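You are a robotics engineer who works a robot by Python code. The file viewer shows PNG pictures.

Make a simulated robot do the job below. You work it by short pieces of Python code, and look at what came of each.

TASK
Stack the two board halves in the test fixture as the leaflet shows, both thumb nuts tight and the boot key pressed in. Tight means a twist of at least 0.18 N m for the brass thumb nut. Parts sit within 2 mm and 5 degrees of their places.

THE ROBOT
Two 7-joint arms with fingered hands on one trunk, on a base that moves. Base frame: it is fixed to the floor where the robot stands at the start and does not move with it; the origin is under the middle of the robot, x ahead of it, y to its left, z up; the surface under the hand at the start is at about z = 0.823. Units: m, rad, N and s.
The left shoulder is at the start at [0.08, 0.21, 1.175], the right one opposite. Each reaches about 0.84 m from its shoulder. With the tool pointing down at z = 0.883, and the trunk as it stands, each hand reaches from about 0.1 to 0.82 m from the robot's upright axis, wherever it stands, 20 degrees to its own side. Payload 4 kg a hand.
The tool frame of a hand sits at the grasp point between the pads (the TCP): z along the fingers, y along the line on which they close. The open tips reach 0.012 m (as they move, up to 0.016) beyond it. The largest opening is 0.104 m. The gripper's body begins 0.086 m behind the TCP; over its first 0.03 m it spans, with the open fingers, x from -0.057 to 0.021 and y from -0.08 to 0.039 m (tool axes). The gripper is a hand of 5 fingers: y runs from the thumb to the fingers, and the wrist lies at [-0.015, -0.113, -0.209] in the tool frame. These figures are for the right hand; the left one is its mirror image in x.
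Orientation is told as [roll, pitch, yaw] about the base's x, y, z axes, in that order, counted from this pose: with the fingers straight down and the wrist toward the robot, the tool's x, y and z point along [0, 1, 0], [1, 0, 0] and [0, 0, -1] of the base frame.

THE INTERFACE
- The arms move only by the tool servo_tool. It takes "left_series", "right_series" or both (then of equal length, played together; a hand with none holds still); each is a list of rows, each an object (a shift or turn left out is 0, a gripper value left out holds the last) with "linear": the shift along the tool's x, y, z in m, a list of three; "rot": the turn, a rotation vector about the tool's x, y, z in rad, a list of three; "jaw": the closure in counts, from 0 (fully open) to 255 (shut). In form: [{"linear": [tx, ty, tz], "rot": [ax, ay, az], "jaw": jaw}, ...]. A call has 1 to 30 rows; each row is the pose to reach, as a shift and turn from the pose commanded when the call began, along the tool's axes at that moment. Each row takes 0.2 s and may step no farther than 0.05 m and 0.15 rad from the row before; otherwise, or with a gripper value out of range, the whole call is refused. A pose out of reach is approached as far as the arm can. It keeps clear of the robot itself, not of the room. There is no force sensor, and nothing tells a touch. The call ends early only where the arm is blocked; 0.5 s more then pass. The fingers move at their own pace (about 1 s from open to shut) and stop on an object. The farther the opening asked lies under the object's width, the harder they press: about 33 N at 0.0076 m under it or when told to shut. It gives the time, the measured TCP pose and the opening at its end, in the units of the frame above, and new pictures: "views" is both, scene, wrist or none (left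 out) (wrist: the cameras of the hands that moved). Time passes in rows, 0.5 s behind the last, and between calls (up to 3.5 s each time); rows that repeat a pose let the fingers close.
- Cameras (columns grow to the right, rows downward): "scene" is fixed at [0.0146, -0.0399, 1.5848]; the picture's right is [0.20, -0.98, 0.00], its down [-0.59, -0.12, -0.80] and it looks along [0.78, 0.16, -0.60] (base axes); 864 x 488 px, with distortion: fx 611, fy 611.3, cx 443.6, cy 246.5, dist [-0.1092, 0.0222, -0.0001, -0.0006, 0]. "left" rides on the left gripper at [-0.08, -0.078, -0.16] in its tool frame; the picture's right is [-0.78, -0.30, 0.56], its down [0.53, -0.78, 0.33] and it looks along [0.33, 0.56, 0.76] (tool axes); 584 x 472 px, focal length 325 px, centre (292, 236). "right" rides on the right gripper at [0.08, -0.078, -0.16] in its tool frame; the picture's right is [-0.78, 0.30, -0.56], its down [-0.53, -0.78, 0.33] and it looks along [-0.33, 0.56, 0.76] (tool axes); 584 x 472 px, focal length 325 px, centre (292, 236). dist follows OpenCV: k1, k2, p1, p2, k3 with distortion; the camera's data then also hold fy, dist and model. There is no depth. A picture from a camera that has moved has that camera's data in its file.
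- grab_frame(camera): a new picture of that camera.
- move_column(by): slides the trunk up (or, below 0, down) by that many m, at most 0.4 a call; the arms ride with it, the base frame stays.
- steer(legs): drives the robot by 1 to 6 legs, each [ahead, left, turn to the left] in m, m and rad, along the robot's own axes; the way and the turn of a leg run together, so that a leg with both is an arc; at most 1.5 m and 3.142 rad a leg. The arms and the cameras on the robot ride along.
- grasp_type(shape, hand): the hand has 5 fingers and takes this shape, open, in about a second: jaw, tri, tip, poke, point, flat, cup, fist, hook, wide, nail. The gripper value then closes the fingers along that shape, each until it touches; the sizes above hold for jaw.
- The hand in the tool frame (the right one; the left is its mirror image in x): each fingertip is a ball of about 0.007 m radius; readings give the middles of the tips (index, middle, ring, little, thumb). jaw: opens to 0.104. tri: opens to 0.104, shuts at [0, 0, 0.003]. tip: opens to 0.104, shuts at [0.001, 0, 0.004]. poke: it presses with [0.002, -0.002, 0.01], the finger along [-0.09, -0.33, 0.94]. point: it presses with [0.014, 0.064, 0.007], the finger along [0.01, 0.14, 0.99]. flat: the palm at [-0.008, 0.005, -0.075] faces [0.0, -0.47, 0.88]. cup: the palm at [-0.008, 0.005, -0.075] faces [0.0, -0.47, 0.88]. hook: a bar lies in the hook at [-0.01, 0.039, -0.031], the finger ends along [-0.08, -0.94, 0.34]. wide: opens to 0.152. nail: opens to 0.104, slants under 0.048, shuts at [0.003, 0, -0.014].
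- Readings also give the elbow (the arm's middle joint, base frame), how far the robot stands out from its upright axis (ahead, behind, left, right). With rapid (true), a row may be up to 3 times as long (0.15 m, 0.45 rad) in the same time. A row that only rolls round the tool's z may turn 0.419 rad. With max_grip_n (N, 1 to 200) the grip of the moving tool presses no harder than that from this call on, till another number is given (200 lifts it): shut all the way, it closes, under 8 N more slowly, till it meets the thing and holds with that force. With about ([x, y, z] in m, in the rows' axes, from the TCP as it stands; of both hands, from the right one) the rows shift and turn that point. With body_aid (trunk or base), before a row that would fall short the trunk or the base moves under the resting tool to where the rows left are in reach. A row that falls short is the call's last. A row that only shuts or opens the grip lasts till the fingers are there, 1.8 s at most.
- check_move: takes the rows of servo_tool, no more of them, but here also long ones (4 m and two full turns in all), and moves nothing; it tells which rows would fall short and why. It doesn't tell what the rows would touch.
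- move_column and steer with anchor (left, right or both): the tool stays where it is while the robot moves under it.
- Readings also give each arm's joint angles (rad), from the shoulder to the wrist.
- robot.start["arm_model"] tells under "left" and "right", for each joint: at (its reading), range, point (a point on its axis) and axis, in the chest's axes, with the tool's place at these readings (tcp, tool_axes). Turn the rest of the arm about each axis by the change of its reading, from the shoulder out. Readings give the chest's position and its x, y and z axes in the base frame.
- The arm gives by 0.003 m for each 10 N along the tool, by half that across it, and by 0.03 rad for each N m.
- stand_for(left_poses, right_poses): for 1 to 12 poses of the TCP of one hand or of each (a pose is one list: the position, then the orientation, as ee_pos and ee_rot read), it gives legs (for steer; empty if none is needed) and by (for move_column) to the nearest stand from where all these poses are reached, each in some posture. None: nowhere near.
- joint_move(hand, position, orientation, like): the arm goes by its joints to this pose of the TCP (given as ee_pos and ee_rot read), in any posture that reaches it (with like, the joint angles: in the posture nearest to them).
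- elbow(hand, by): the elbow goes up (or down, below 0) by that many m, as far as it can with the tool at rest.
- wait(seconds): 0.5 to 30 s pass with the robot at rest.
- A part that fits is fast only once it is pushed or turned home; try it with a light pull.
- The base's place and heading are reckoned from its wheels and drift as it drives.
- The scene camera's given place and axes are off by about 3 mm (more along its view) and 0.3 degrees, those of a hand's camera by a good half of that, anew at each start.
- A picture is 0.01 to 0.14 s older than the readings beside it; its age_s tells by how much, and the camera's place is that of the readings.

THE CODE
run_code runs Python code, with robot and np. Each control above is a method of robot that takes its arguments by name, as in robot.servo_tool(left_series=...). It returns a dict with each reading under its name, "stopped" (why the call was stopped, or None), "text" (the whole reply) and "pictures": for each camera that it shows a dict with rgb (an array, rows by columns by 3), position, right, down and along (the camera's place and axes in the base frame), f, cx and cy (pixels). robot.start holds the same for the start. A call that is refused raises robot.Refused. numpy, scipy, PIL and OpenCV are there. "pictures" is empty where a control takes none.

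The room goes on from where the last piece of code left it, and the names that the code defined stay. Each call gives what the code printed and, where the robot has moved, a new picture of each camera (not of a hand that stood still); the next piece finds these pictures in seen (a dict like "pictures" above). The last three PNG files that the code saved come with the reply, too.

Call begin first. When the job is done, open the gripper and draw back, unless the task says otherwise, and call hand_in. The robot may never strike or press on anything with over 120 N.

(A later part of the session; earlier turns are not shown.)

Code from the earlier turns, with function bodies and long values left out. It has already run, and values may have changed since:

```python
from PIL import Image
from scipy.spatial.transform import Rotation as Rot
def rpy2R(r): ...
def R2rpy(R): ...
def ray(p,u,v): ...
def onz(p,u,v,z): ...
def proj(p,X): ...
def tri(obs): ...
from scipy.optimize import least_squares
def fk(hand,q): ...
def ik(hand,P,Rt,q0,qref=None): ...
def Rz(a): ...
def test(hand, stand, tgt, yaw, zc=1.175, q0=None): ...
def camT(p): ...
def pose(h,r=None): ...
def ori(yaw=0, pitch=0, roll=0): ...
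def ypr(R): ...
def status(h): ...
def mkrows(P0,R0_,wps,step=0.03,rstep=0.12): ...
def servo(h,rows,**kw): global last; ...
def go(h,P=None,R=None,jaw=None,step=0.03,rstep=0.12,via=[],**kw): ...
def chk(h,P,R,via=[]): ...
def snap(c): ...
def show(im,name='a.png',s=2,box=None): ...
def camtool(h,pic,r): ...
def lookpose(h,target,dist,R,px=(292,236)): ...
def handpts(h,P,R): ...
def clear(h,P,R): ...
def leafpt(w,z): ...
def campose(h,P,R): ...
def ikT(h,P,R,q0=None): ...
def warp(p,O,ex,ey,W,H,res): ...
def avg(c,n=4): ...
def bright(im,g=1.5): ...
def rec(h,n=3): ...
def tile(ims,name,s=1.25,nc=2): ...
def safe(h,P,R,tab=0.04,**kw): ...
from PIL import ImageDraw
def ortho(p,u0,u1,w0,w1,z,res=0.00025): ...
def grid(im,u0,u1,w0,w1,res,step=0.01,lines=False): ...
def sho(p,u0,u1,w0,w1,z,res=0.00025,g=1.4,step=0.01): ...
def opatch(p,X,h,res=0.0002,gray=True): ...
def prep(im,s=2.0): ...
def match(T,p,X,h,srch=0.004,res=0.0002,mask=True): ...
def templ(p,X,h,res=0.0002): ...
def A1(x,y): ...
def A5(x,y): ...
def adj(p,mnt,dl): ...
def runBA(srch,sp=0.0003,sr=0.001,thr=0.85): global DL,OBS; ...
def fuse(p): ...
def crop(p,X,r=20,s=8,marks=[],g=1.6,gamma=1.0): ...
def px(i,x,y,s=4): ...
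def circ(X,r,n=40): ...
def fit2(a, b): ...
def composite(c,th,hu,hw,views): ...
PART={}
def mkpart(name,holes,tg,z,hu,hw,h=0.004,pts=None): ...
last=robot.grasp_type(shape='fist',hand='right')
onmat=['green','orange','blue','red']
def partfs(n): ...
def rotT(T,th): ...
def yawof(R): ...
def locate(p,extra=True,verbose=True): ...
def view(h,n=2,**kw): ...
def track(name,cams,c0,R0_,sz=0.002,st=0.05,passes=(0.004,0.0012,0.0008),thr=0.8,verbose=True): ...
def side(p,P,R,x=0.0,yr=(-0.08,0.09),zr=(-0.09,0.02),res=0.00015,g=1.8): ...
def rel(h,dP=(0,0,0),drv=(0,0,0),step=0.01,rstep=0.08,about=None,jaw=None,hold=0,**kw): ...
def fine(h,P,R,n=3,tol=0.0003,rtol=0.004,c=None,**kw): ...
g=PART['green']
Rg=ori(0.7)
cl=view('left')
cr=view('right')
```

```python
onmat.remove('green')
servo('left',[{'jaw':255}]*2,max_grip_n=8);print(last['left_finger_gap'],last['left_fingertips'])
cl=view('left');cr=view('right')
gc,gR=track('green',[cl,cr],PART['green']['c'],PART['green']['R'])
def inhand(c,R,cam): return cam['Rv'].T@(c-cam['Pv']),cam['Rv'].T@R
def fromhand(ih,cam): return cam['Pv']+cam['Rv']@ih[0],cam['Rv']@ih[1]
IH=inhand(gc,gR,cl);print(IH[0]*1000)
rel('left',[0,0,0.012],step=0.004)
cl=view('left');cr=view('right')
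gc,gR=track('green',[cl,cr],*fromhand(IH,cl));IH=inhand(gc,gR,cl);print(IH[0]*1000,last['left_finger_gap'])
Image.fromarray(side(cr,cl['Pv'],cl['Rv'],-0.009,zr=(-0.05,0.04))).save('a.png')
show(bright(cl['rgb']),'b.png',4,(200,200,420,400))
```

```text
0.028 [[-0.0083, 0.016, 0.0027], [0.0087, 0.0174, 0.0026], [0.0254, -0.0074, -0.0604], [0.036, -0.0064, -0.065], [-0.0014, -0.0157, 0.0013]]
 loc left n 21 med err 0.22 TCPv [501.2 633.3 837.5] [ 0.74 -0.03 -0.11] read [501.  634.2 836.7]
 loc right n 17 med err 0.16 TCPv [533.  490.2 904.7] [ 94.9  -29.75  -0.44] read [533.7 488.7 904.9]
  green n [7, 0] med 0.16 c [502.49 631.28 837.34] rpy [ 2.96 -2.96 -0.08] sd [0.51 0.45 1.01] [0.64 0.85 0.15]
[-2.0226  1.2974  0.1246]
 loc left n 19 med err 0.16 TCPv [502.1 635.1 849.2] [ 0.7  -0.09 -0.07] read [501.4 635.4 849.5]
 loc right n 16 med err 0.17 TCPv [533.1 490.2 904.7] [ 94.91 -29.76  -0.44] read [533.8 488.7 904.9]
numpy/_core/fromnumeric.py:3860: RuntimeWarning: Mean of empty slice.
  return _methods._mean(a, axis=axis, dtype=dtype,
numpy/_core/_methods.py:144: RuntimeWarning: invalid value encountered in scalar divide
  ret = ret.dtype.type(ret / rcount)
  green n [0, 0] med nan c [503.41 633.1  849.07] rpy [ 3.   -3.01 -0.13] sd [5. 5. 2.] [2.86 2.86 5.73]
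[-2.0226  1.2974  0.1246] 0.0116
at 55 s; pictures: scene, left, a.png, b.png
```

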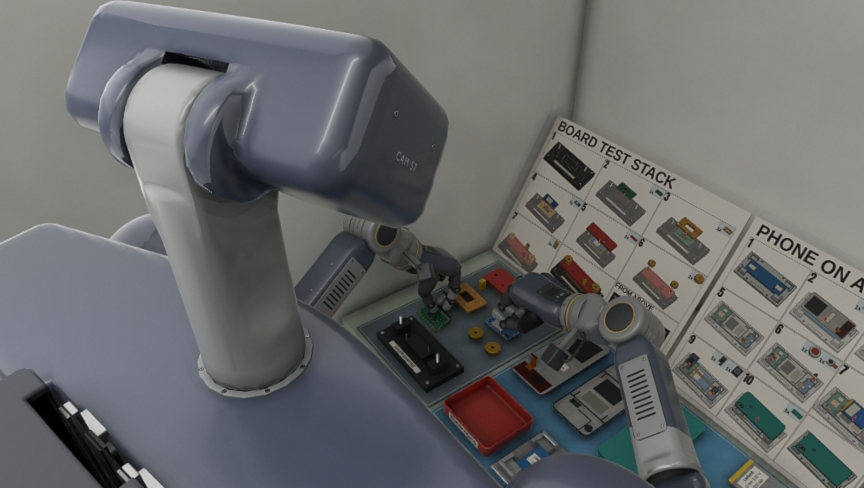

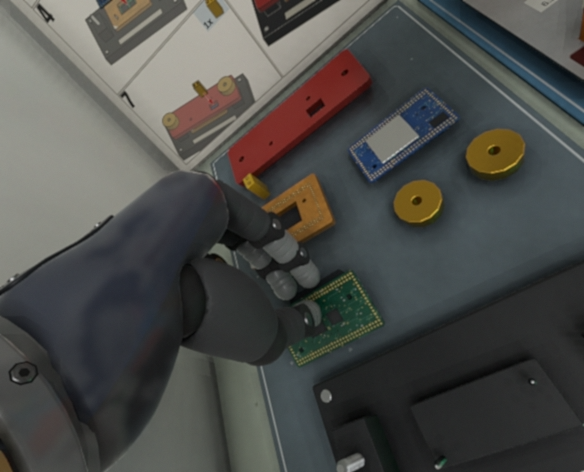

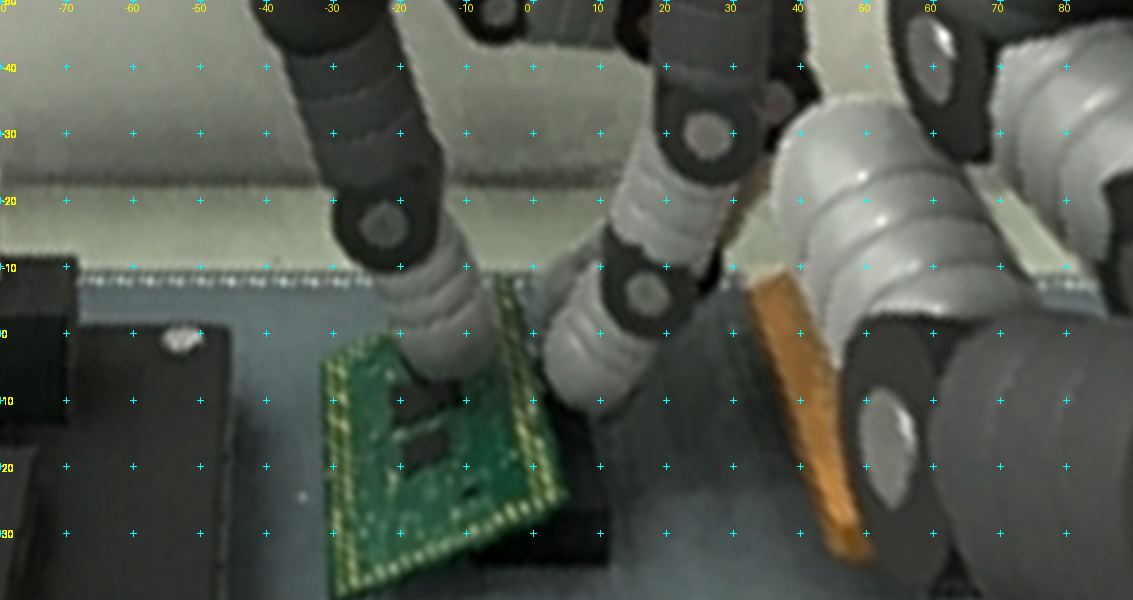

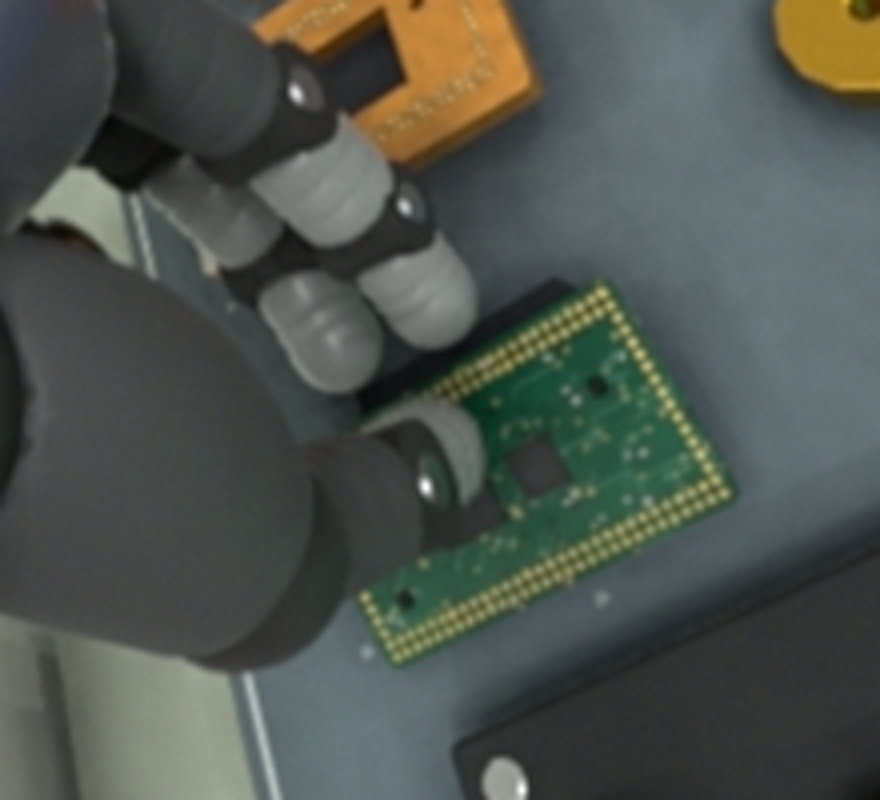

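```python
rel('left',[0,0.0,0.025],step=0.008)
servo('left',[{'jaw':110}]*2)
cl=view('left');cr=view('right')
def track3(name,cams,c0,R0_,passes=(0.005,0.002,0.001,0.0008),thr=0.8,verbose=True,sz=0.004,st=0.2):
    """tracker that warps the pictures into the part's own (possibly tilted) plane"""
    q=PART[name];c,R=np.array(c0,float),R0_
    for srch in passes:
        ob=[]
        for cam in cams:
            k=dict(cam);k['position']=R.T@(cam['position']-c)
            for a in ['right','down','along']: k[a]=R.T@cam[a]
            o=[]
            for X,T,hh in q['fs']:
                m=match(T,k,X,hh,srch,mask=False)
                if m and m[1]>thr: o.append(np.r_[X,m[0]])
            ob.append(np.array(o).reshape(-1,5))
        def P(x): return c0+x[:3],Rot.from_rotvec(x[3:]).as_matrix()@R0_
        def err(x):
            c,R=P(x);return np.concatenate([(proj(cam,o[:,:3]@R.T+c)-o[:,3:]).ravel() for cam,o in zip(cams,ob)])
        def f(x):
            e=err(x)/0.15;return np.r_[e/(1+e*e/4)**.35,x/[.005,.005,sz,st,st,.1]]
        r=least_squares(f,np.r_[c-c0,Rot.from_matrix(R@R0_.T).as_rotvec()],x_scale=.001);c,R=P(r.x)
    sd=np.sqrt(np.diag(np.linalg.inv(r.jac.T@r.jac)))
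    if verbose: print(' ',name,'n',[len(o) for o in ob],'med %.2f'%np.median(np.abs(np.r_[err(r.x),0])),'c',np.round(c*1000,2),'rpy',np.round(Rot.from_matrix(R).as_euler('xyz',degrees=True),2),'sd',np.round(sd[:3]*1000,2),np.round(np.degrees(sd[3:]),2))
    return c,R
gc,gR=track3('green',[cl,cr],np.array([0.488,0.632,0.831]),Rot.from_euler('y',-20,degrees=True).as_matrix())
track3('orange',[cl,cr],PART['orange']['c'],PART['orange']['R'])
def outline(n,c,R,dz=0):
    q=PART[n];return np.array([[a*q['hu'],b*q['hw'],dz] for a,b in [(1,1),(1,-1),(-1,-1),(-1,1),(1,1)]])@R.T+c
tile([crop(k,gc,55,6,[outline('green',gc,gR)],gamma=.8) for k in (cl,cr)],'a.png',1)
```

```text
loc left n 19 med err 0.17 TCPv [502.6 633.1 874.6] [ 0.7  -0.02 -0.09] read [503.3 633.9 874. ]
 loc right n 15 med err 0.13 TCPv [533.1 490.2 904.7] [ 94.91 -29.76  -0.43] read [533.8 488.7 904.9]
  green n [38, 27] med 0.06 c [486.82 633.19 831.58] rpy [  0.08 -23.71   0.38] sd [0.02 0.03 0.05] [0.11 0.21 0.06]
  orange n [16, 1] med 0.05 c [563.73 634.23 837.42] rpy [ 0.1   0.76 -2.77] sd [0.13 0.09 0.18] [0.29 0.29 0.17]
at 58 s; pictures: scene, left, a.png
```

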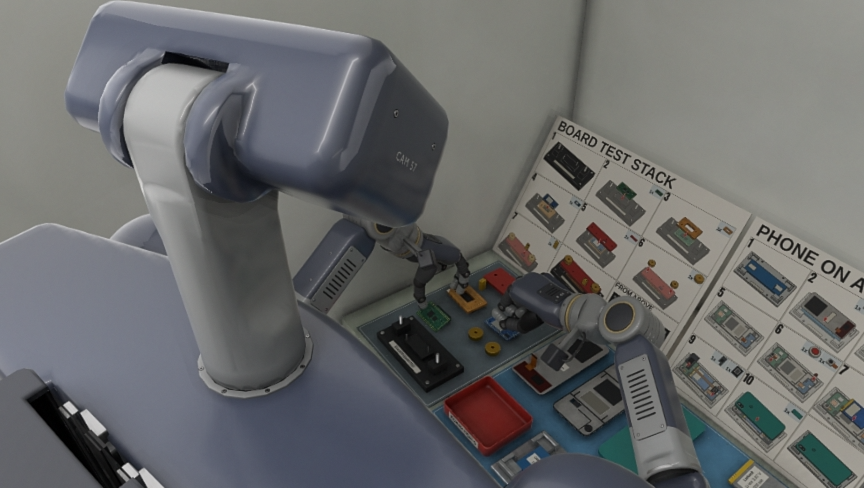

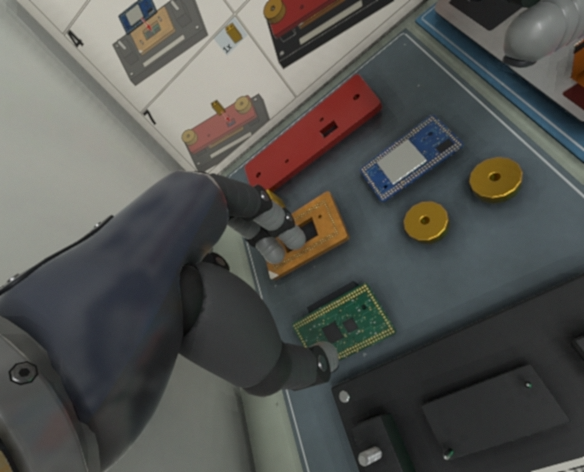

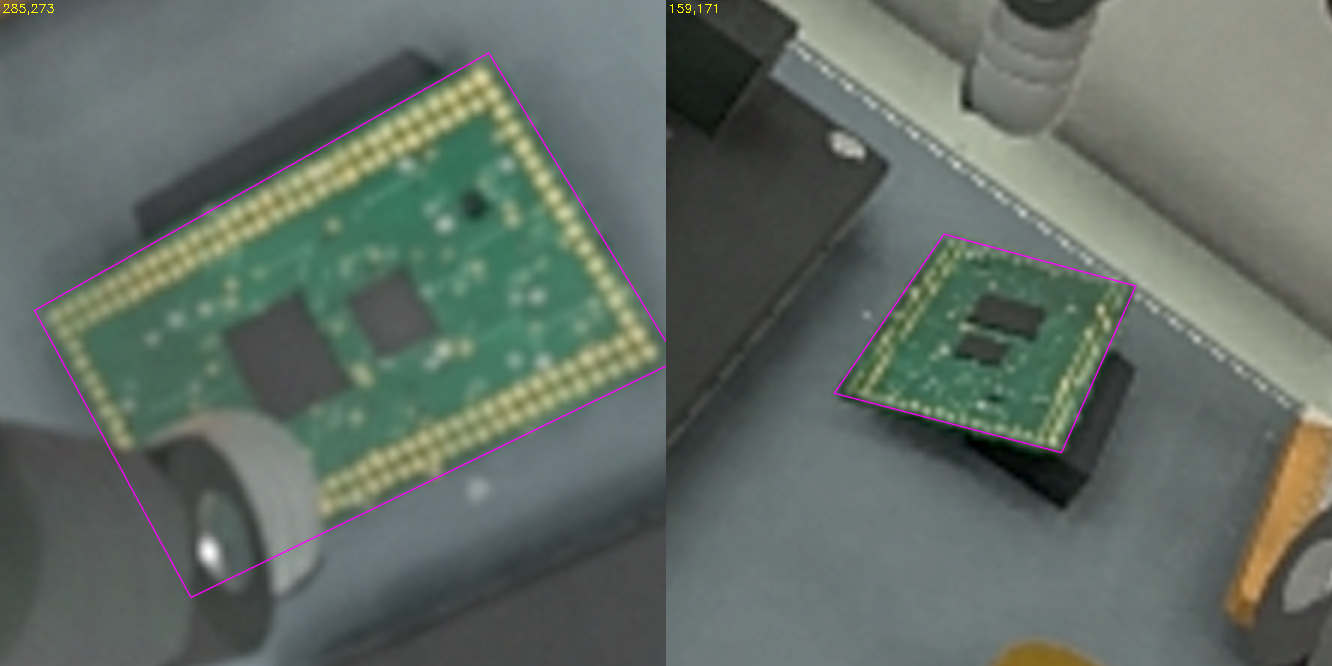

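```python
GT=(gc.copy(),gR.copy())
safe('left',[0.45,0.58,0.975],ori(0))
cl=view('left');ims=[]
def sidepic(x=0.0,**kw):
    cr=view('right',verbose=False);return side(cr,cl['Pv'],cl['Rv'],x,yr=(-0.055,0.06),zr=(-0.055,0.02),**kw)
for shp,js in [('tri',[165]),('jaw',[165]),('tip',[165]),('nail',[140,165,200])]:
    last=robot.grasp_type(shape=shp,hand='left')
    for j in js:
        servo('left',[{'jaw':j}]*2,max_grip_n=30);print(shp,j,last['left_finger_gap'],last['left_fingertips']);ims.append(sidepic(-0.003))
tile(ims,'a.png',1,2)
```

```text
left P [0.4473 0.5797 0.9746] ypr [ 0.17 -0.34 -0.  ] gap 0.0583 elbow [0.16  0.618 0.934] q [ 0.68  0.7  -0.62  2.01  0.61 -1.84  0.05] t 59.1 stopped None
 loc left n 21 med err 0.24 TCPv [447.6 580.2 974.5] [ 0.24 -0.37 -0.01] read [447.3 579.7 974.6]
tri 165 0.0357 [[-0.0091, 0.0248, 0.0047], [0.009, 0.0251, 0.0039], [0.0253, -0.0067, -0.055], [0.0367, -0.0082, -0.0618], [-0.0001, -0.0256, 0.0037]]
jaw 165 0.0363 [[-0.0055, 0.025, 0.0041], [0.0106, 0.0251, 0.0042], [0.0279, 0.0259, 0.0006], [0.0424, 0.0277, -0.0119], [-0.0002, -0.0256, 0.0028]]
tip 165 0.0369 [[0.0005, 0.0253, 0.0041], [0.0095, -0.0042, -0.0471], [0.0258, -0.0077, -0.0556], [0.0352, -0.0077, -0.0613], [-0.0013, -0.026, 0.0036]]
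nail 140 0.0474 [[-0.0014, 0.0312, -0.0143], [0.0085, -0.0044, -0.0475], [0.0258, -0.0077, -0.0556], [0.0366, -0.008, -0.0626], [-0.0008, -0.0312, -0.0141]]
nail 165 0.037 [[-0.0025, 0.0254, -0.0142], [0.0085, -0.0044, -0.0475], [0.0258, -0.0077, -0.0556], [0.0358, -0.0074, -0.0621], [-0.0007, -0.0262, -0.0151]]
nail 200 0.0233 [[-0.0017, 0.0193, -0.0137], [0.0085, -0.0044, -0.0475], [0.0258, -0.0077, -0.0556], [0.0358, -0.0074, -0.0621], [-0.0013, -0.0187, -0.0151]]
at 72 s; pictures: scene, left, a.png
```

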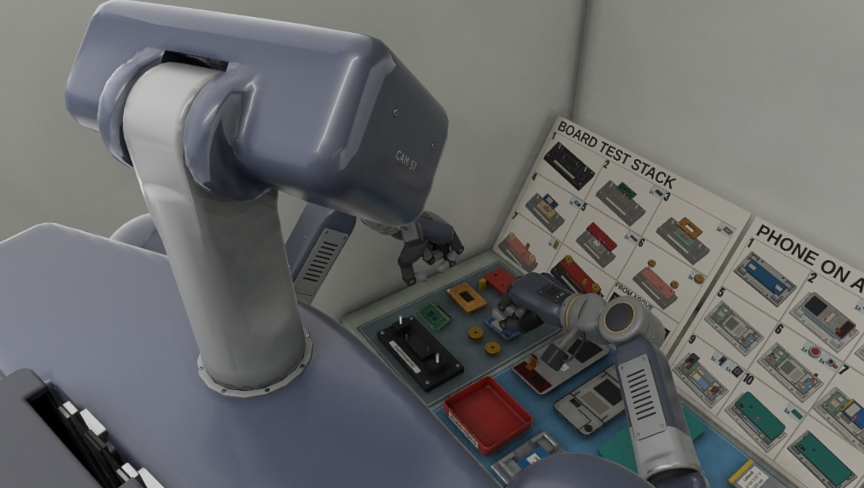

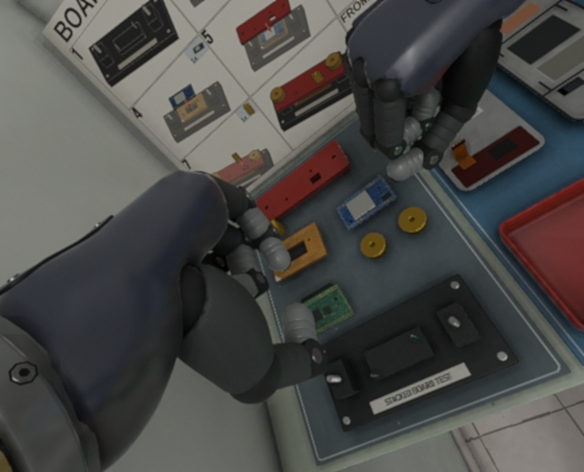

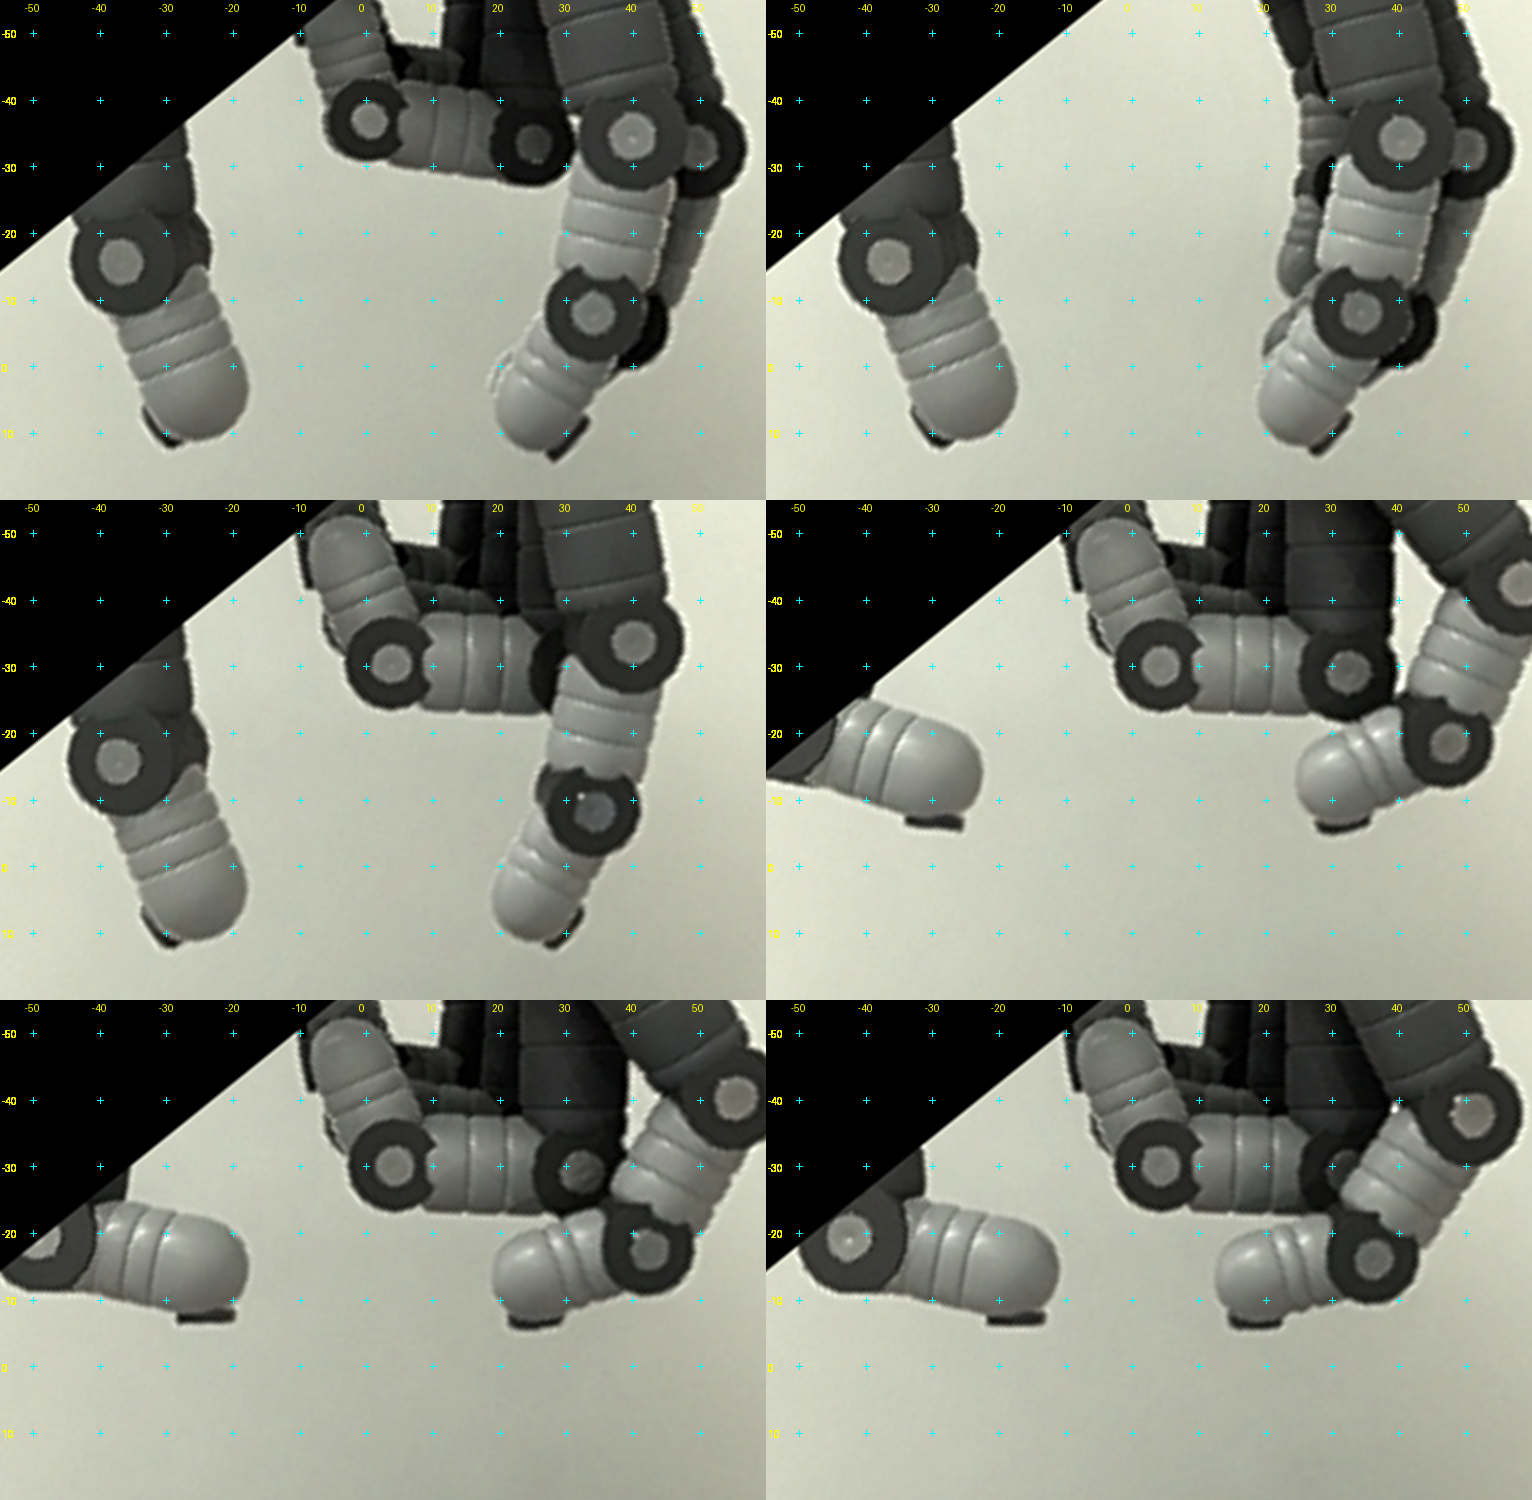

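```python
last=robot.grasp_type(shape='tri',hand='left')
servo('left',[{'jaw':150}]*2)
safe('left',[0.37,0.635,0.94],ori(5,-10))
safe('right',[0.515,0.50,0.905],ori(85),tab=0.03)
last=robot.grasp_type(shape='point',hand='right');print(last['right_fingertips'],last['right_finger_gap'])
cl=view('left');cr=view('right')
PART['orange']['c'],PART['orange']['R']=track3('orange',[cl,cr],PART['orange']['c'],PART['orange']['R'],sz=0.0002,st=0.002)
track3('green',[cl,cr],*GT)
tile([bright(cl['rgb']),bright(cr['rgb'])],'a.png',1.3)
```

```text
left P [0.3709 0.6359 0.9397] ypr [  4.58 -10.08   0.23] gap 0.0425 elbow [0.076 0.533 0.885] q [ 1.05  0.29 -0.52  2.21  0.65 -1.71 -0.37] t 76.4 stopped None
right P [0.5153 0.5009 0.9031] ypr [85.09  0.4   0.17] gap 0.0957 elbow [0.464 0.099 1.045] q [ 0.09  1.15 -1.18  1.25  1.14 -1.14 -0.17] t 77.9 stopped None
[[0.0147, 0.0635, 0.0003], [-0.0087, -0.0076, -0.0524], [-0.0253, -0.0099, -0.0593], [-0.0373, -0.0097, -0.0606], [0.0187, 0.033, -0.0268]] 0.0
 loc left n 14 med err 0.17 TCPv [370.  636.  939.7] [ 4.69 -9.88  0.18] read [371.1 635.8 940.2]
 loc right n 13 med err 0.06 TCPv [514.6 501.2 903.4] [85.23  0.17  0.15] read [514.  500.1 903.3]
  orange n [13, 4] med 0.11 c [563.55 633.97 837.69] rpy [ 0.   -0.02 -3.04] sd [0.14 0.07 0.12] [0.11 0.11 0.21]
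  green n [46, 49] med 0.07 c [486.81 633.11 831.55] rpy [ -0.29 -23.44   0.35] sd [0.03 0.03 0.04] [0.09 0.19 0.07]
at 79 s; pictures: scene, right, left, a.png
```

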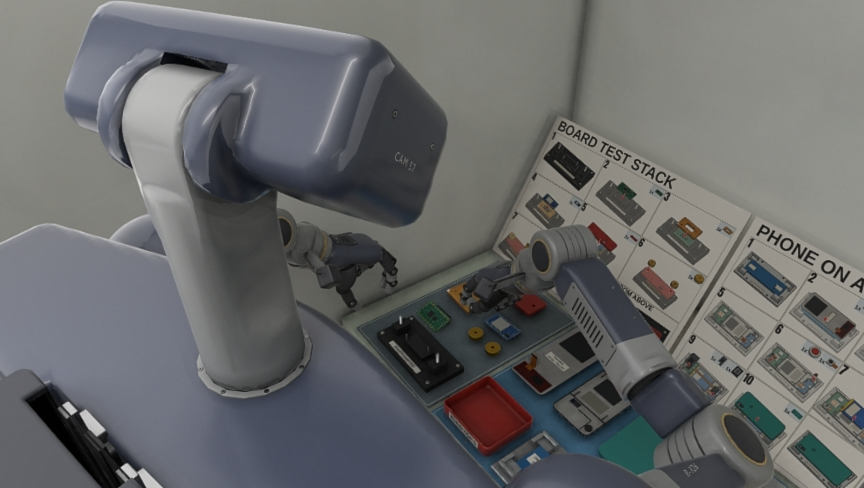

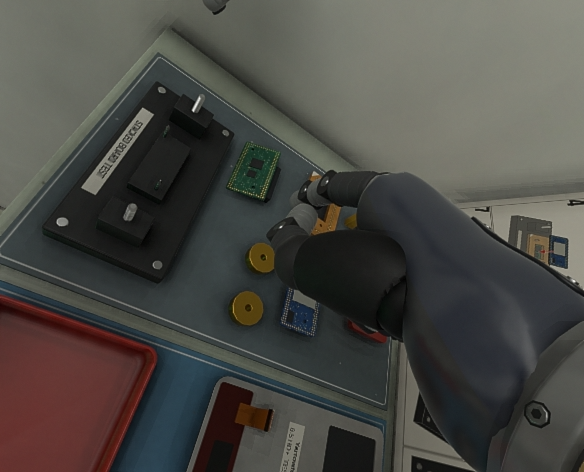

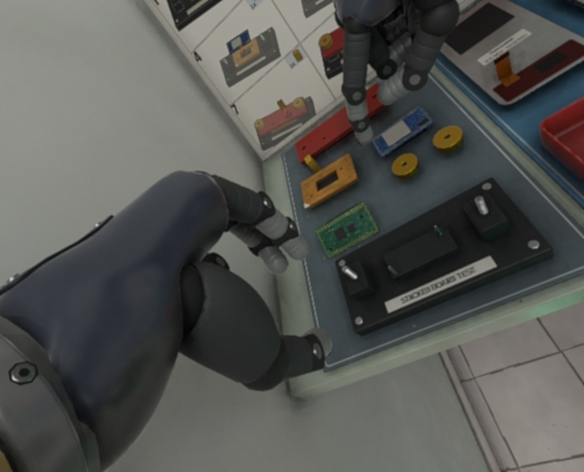

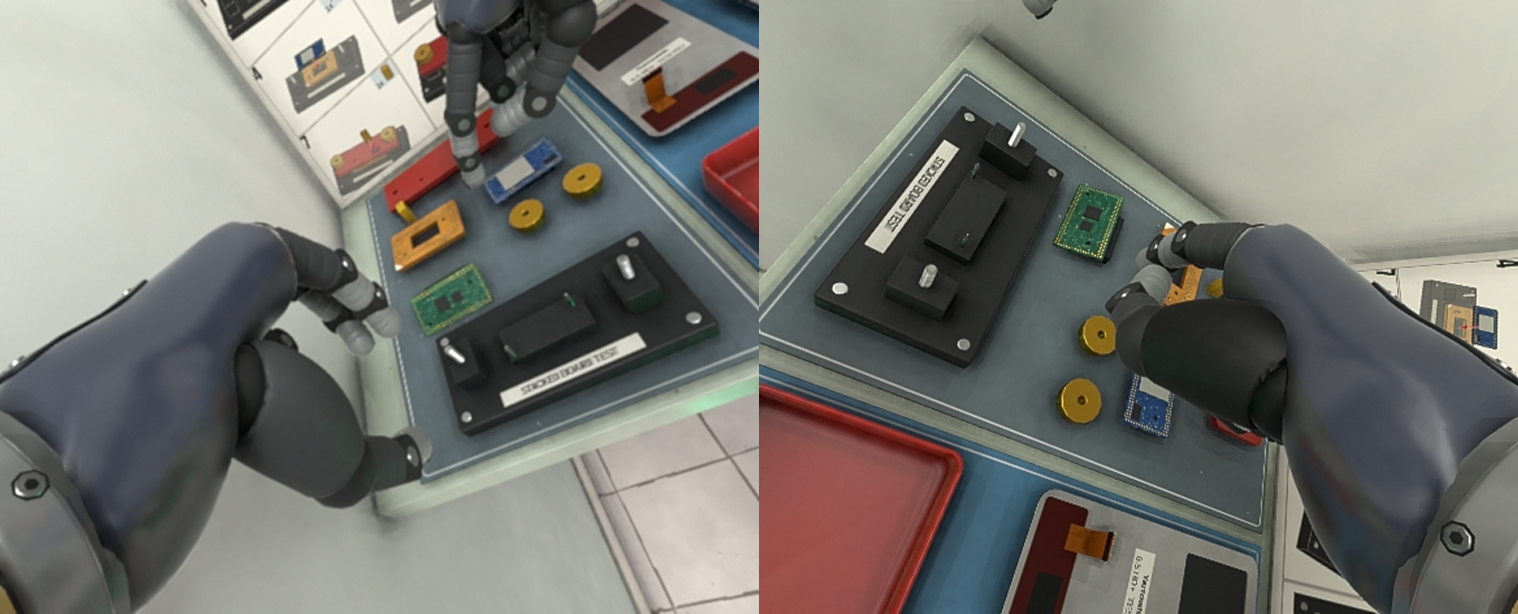

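```python
TIP=np.array([0.0144,0.0637,0.0002]);Rp=ori(85)
go('right',np.array([0.498,0.633,0.865])-Rp@TIP,Rp,step=0.02,via=[(np.array([0.498,0.625,0.895])-Rp@TIP,Rp)]);status('right')
cr=fine('right',np.array([0.498,0.633,0.850])-Rp@TIP,Rp,n=2,step=0.006)
cl=view('left');tp=cr['Pv']+cr['Rv']@TIP;print(tp,last['right_fingertips'][0])
def ball(cam,X,r=0.007):
    a=np.linspace(0,2*np.pi,40)[:,None];d=X-cam['position'];d/=np.linalg.norm(d);e1=np.cross(d,[0,0,1]);e1/=np.linalg.norm(e1);e2=np.cross(d,e1)
    return X+r*(np.cos(a)*e1+np.sin(a)*e2)
tile([crop(k,tp-[0,0,0.008],45,7,[ball(k,tp),tp-[0,0,0.0135]],gamma=.8) for k in (cl,cr)],'a.png',1)
```

```text
right P [0.5067 0.568  0.8681] ypr [84.86 -0.11 -0.06] gap 0.0 elbow [0.451 0.157 1.051] q [-0.13  1.16 -1.19  0.99  1.13 -0.99 -0.18] t 81.8 stopped None
 loc right n 15 med err 0.11 TCPv [507.  567.9 848.5] [84.77 -0.07 -0.03] read [505.9 568.4 849.6]
 loc right n 16 med err 0.16 TCPv [507.8 569.1 850.6] [85.26 -0.05 -0.04] read [507.4 569.3 850.4]
 loc left n 10 med err 0.16 TCPv [370.  636.3 939.6] [ 4.7  -9.87  0.17] read [371.1 636.1 940.1]
[0.4987 0.6338 0.8505] [0.0144, 0.0629, 0.0004]
at 83 s; pictures: scene, right, a.png
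```

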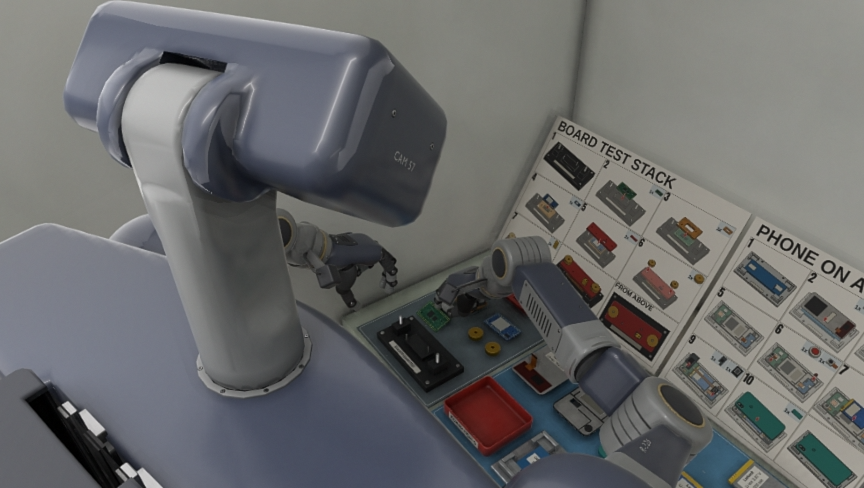

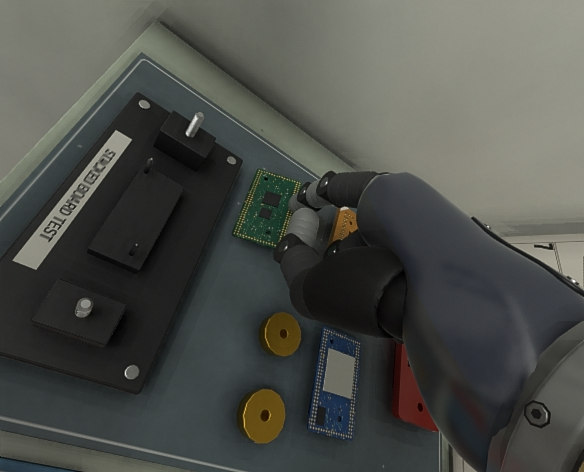

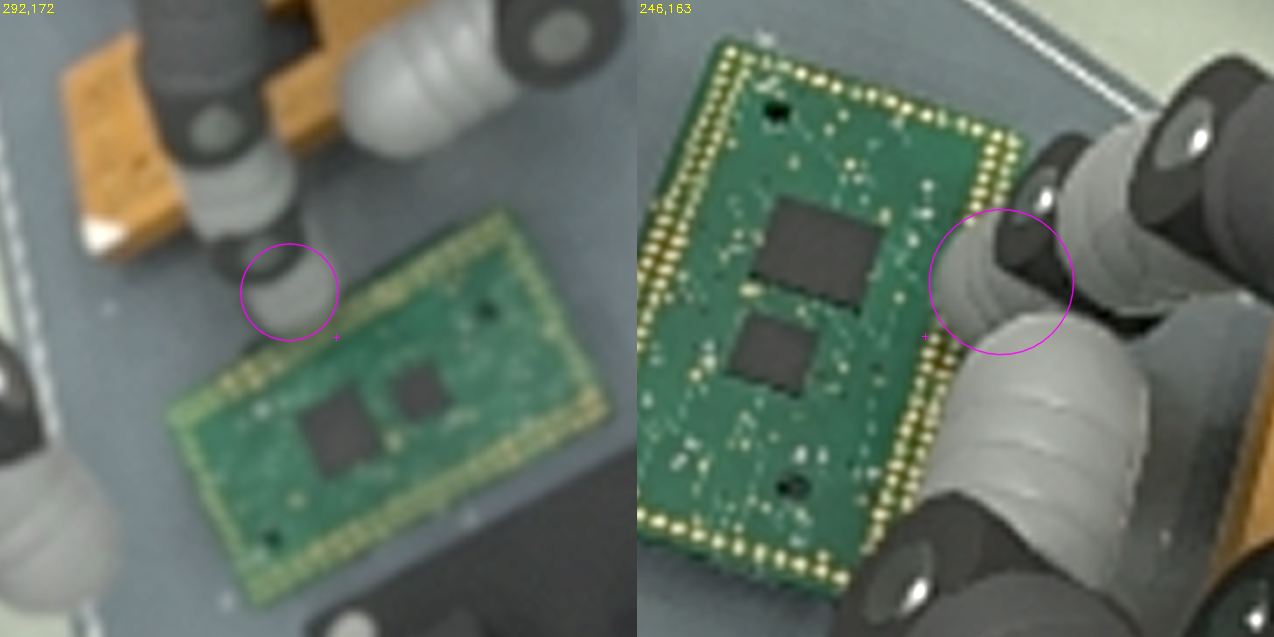

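```python
rel('right',[-0.0005,-0.0005,-0.0108],step=0.002)
cr=view('right');cl=view('left');tp=cr['Pv']+cr['Rv']@TIP;print(tp,last['right_fingertips'][0])
for a in (-3,-10):
    gc,gR=track3('green',[cl,cr],np.array([0.4865,0.633,0.8335]),Rot.from_euler('y',a,degrees=True).as_matrix())
tile([crop(k,tp-[0.005,0,0.006],50,6,[ball(k,tp),outline('green',gc,gR)],gamma=.8) for k in (cl,cr)],'a.png',1)
```

```text
loc right n 12 med err 0.13 TCPv [507.9 568.6 839.3] [85.25 -0.07  0.01] read [507.4 569.2 839. ]
 loc left n 11 med err 0.17 TCPv [370.  636.2 939.6] [ 4.69 -9.88  0.17] read [371.1 636.1 940.1]
[0.4988 0.6332 0.8392] [0.0144, 0.0629, 0.0004]
  green n [32, 34] med 0.08 c [487.06 633.32 833.53] rpy [-0.02 -0.07  0.58] sd [0.03 0.04 0.06] [0.08 0.19 0.06]
  green n [32, 34] med 0.08 c [487.06 633.32 833.53] rpy [-0.02 -0.08  0.58] sd [0.03 0.04 0.06] [0.08 0.19 0.06]
at 85 s; pictures: scene, right, a.png
```

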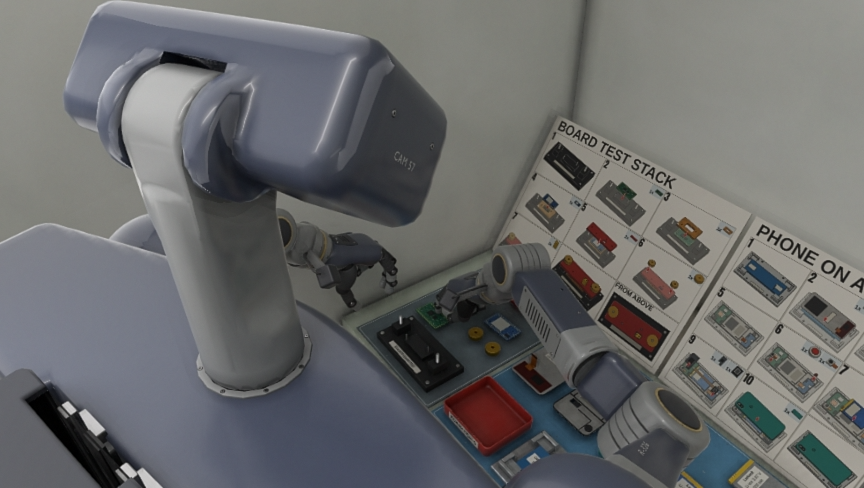

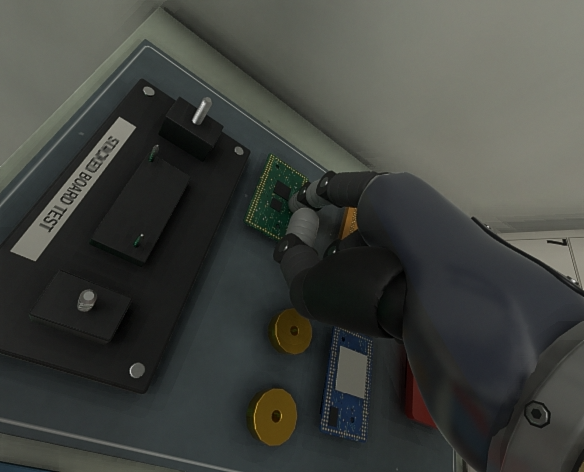

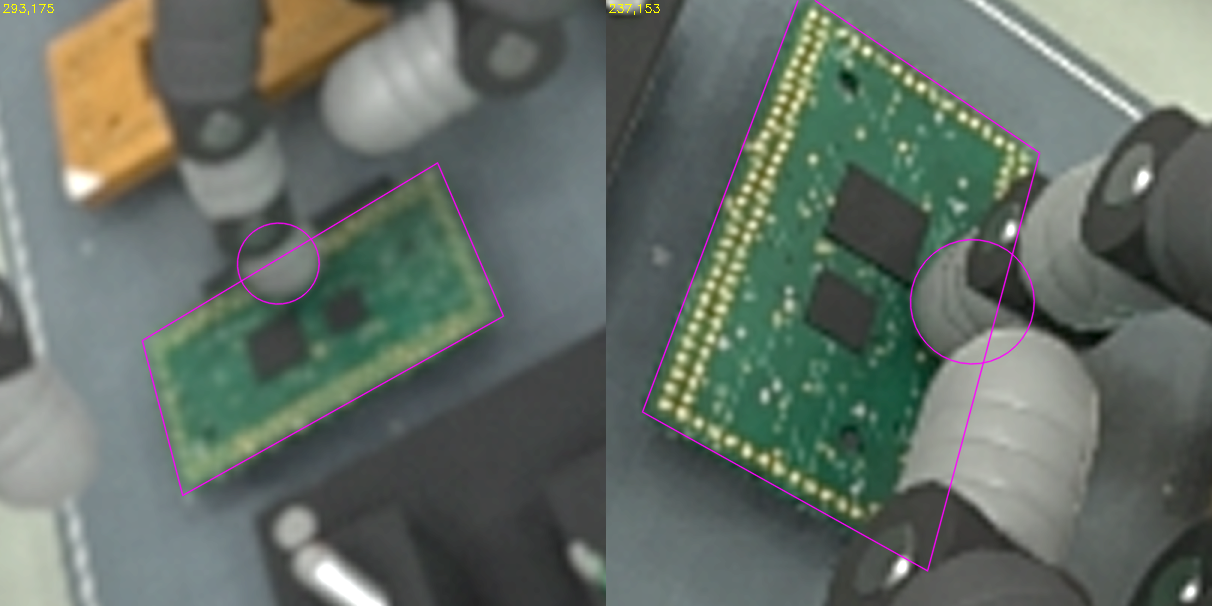

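```python
rel('right',[0.010,0,0],step=0.002)
cr=view('right');cl=view('left');tp=cr['Pv']+cr['Rv']@TIP;print(tp,last['right_fingertips'][0])
for d in (0.001,0.005,0.009):
    g2=track3('green',[cl,cr],gc+[d,0,0],gR)
tile([crop(k,tp-[0.005,0,0.006],50,6,[ball(k,tp),outline('green',*g2)],gamma=.8) for k in (cl,cr)],'a.png',1)
```

```text
loc right n 13 med err 0.16 TCPv [517.3 568.8 839.5] [85.26 -0.06 -0.04] read [515.9 569.8 839.1]
 loc left n 10 med err 0.15 TCPv [370.  636.3 939.6] [ 4.69 -9.88  0.17] read [371.1 636.1 940.1]
[0.5082 0.6335 0.8394] [0.0144, 0.0629, 0.0004]
  green n [35, 48] med 0.06 c [489.34 633.38 833.56] rpy [ 0.05 -0.02  0.75] sd [0.03 0.04 0.05] [0.08 0.13 0.05]
  green n [35, 48] med 0.06 c [489.34 633.38 833.56] rpy [ 0.05 -0.02  0.75] sd [0.03 0.04 0.05] [0.08 0.13 0.05]
  green n [35, 48] med 0.06 c [489.34 633.38 833.56] rpy [ 0.05 -0.02  0.75] sd [0.03 0.04 0.05] [0.08 0.13 0.05]
at 86 s; pictures: scene, right, a.png
```

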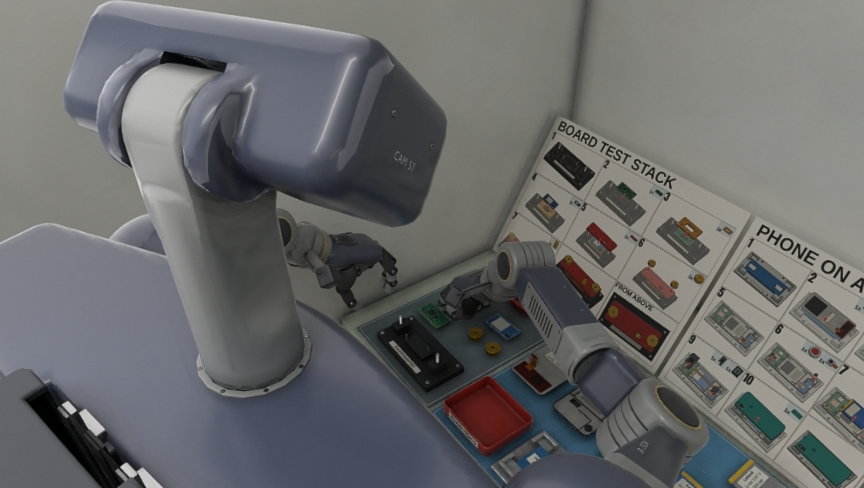

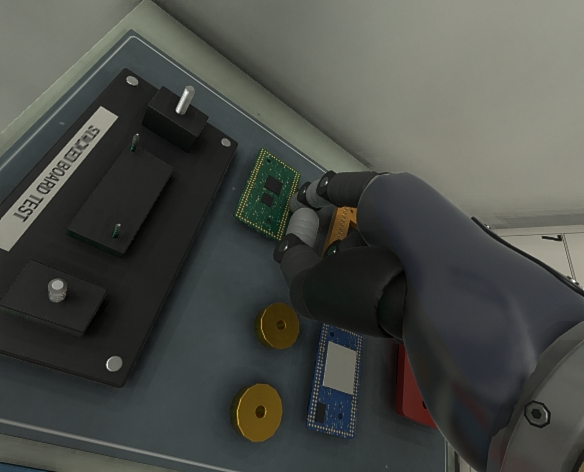

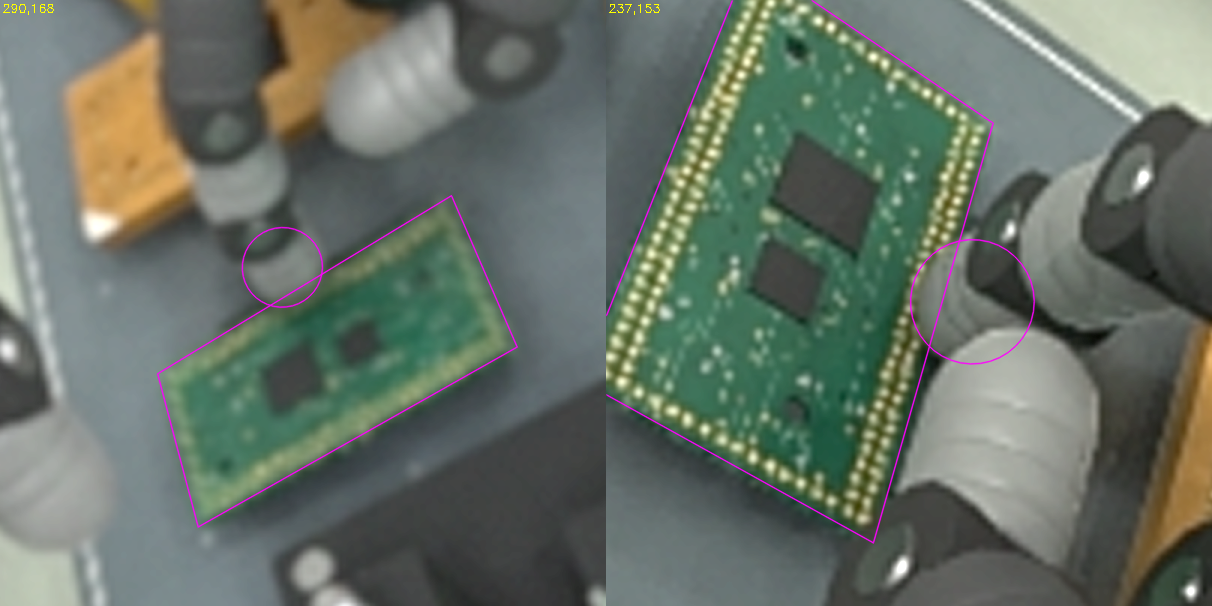

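```python
rel('right',[-0.002,0,0.008],step=0.002)
rel('right',[-0.011,0,0.0],step=0.004)
cr=view('right');cl=view('left');tp=cr['Pv']+cr['Rv']@TIP;print(tp)
g2=track3('green',[cl,cr],np.array([0.4895,0.633,0.8325]),Rot.from_euler('y',-24,degrees=True).as_matrix())
rel('right',[0.4955-tp[0],0,0.8378-tp[2]],step=0.002)
cr=view('right');cl=view('left');tp=cr['Pv']+cr['Rv']@TIP;print(tp,last['right_fingertips'][0])
gc,gR=track3('green',[cl,cr],np.array([0.4895,0.633,0.8335]),np.eye(3))
rel('right',[0.011,0,0],step=0.002)
cr=view('right');cl=view('left');tp=cr['Pv']+cr['Rv']@TIP;print(tp,last['right_fingertips'][0])
for d in (0.001,0.005,0.009):
    g2=track3('green',[cl,cr],gc+[d,0,0],gR)
tile([crop(k,tp-[0.005,0,0.006],50,6,[ball(k,tp),outline('green',*g2)],gamma=.8) for k in (cl,cr)],'a.png',1)
```

```text
loc right n 15 med err 0.13 TCPv [504.  568.7 847.1] [85.24  0.01  0.06] read [504.3 568.  847.1]
 loc left n 10 med err 0.17 TCPv [370.  636.2 939.7] [ 4.7  -9.87  0.17] read [371.1 636.1 940.1]
[0.4949 0.6333 0.8469]
  green n [39, 33] med 0.07 c [487.06 633.43 831.44] rpy [ -0.08 -23.7    0.45] sd [0.03 0.04 0.06] [0.09 0.25 0.06]
 loc right n 12 med err 0.16 TCPv [505.2 567.7 839.2] [85.27 -0.15 -0.07] read [505.8 566.9 838.9]
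 loc left n 11 med err 0.15 TCPv [370.  636.2 939.8] [ 4.69 -9.9   0.18] read [371.1 636.1 940.3]
[0.4961 0.6323 0.8391] [0.0144, 0.0629, 0.0004]
  green n [28, 31] med 0.07 c [487.32 633.44 833.51] rpy [-0.    0.06  0.45] sd [0.03 0.05 0.06] [0.09 0.2  0.06]
 loc right n 14 med err 0.19 TCPv [516.1 568.3 840.2] [85.28 -0.06  0.  ] read [516.2 567.5 839.4]
 loc left n 11 med err 0.17 TCPv [370.  636.3 939.6] [ 4.7  -9.87  0.18] read [371.1 636.1 940.1]
[0.507  0.6329 0.8401] [0.0144, 0.0629, 0.0004]
  green n [1, 2] med 0.02 c [488.59 633.74 833.77] rpy [ 0.2  -0.18 -1.21] sd [0.16 0.24 1.32] [ 0.28 10.85  0.17]
  green n [1, 2] med 0.02 c [488.6  633.74 833.76] rpy [ 0.2  -0.18 -1.21] sd [0.16 0.24 1.32] [ 0.28 10.85  0.17]
  green n [28, 32] med 0.07 c [497.59 633.61 833.76] rpy [-0.05 -0.14  0.69] sd [0.03 0.05 0.06] [0.09 0.21 0.06]
at 92 s; pictures: scene, a.png
```

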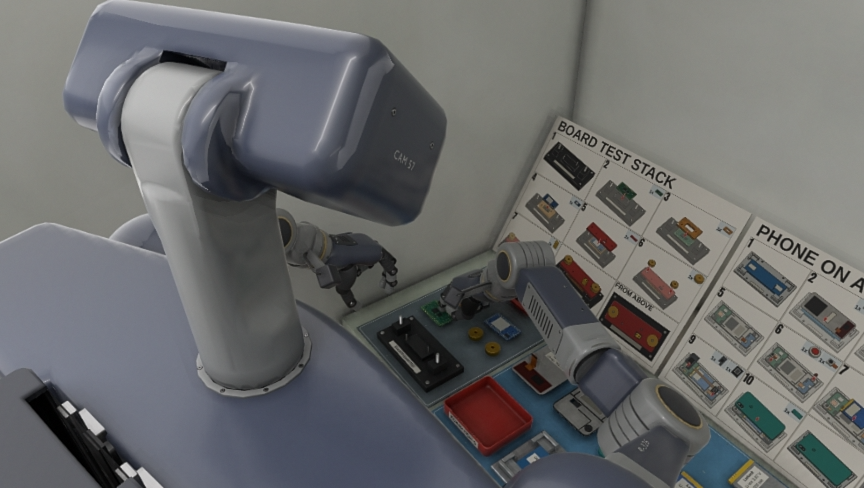

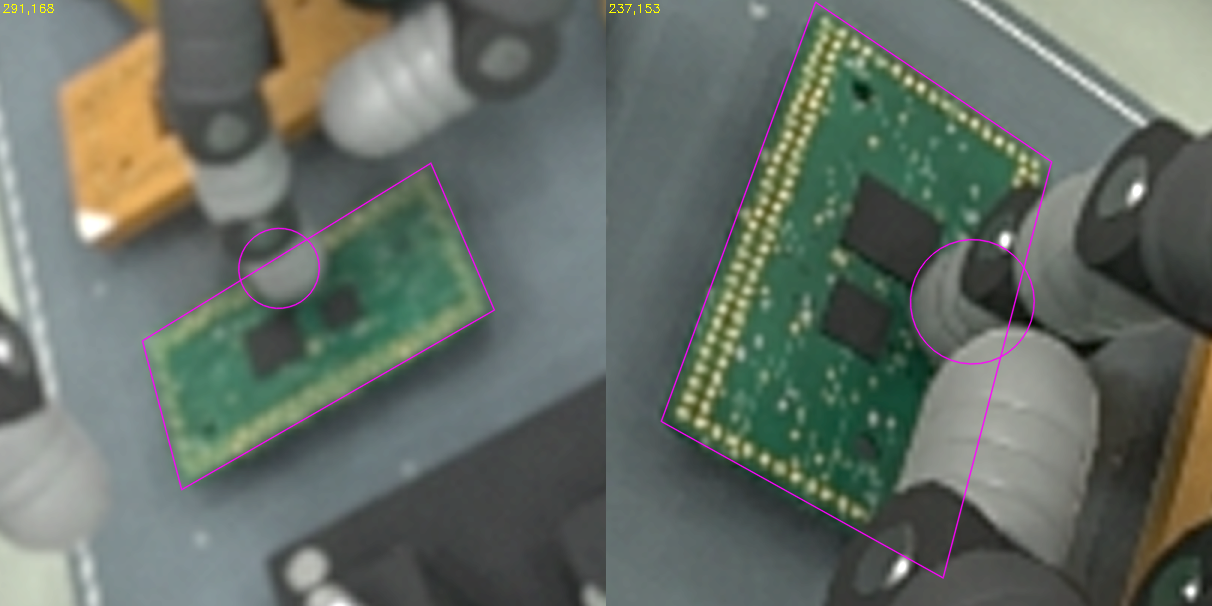

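```python
rel('right',[0.003,0,0],step=0.002)
rel('right',[0,0,0.02],step=0.003)
go('right',[0.52,0.50,0.905],ori(90,-10),via=[(pose('right')[0]+[0,-0.01,0.03],pose('right')[1])])
last=robot.grasp_type(shape='fist',hand='right')
OBSP=(np.array([0.55,0.48,0.905]),ori(95,-30))
safe('right',*OBSP,tab=0.03)
cr=view('right');cl=view('left')
gc,gR=track3('green',[cl,cr],g2[0]+[0.003,0,0],g2[1])
PART['green']['c'],PART['green']['R']=gc,gR
```

```text
right P [0.5496 0.4794 0.904 ] ypr [ 94.71 -30.25   0.11] gap 0.0001 elbow [0.411 0.037 0.964] q [ 0.34  0.83 -1.    1.25  1.58 -0.92 -1.  ] t 98.4 stopped None
 loc right n 16 med err 0.15 TCPv [549.9 478.3 903.9] [ 94.74 -30.3    0.07] read [549.6 479.4 904. ]
 loc left n 21 med err 0.16 TCPv [370.1 635.7 939.9] [ 4.71 -9.88  0.19] read [371.2 635.6 940.3]
  green n [43, 30] med 0.09 c [499.84 633.83 833.53] rpy [ 0.15 -0.13  1.36] sd [0.03 0.03 0.04] [0.1  0.17 0.08]
at 98 s; pictures: scene, right
```

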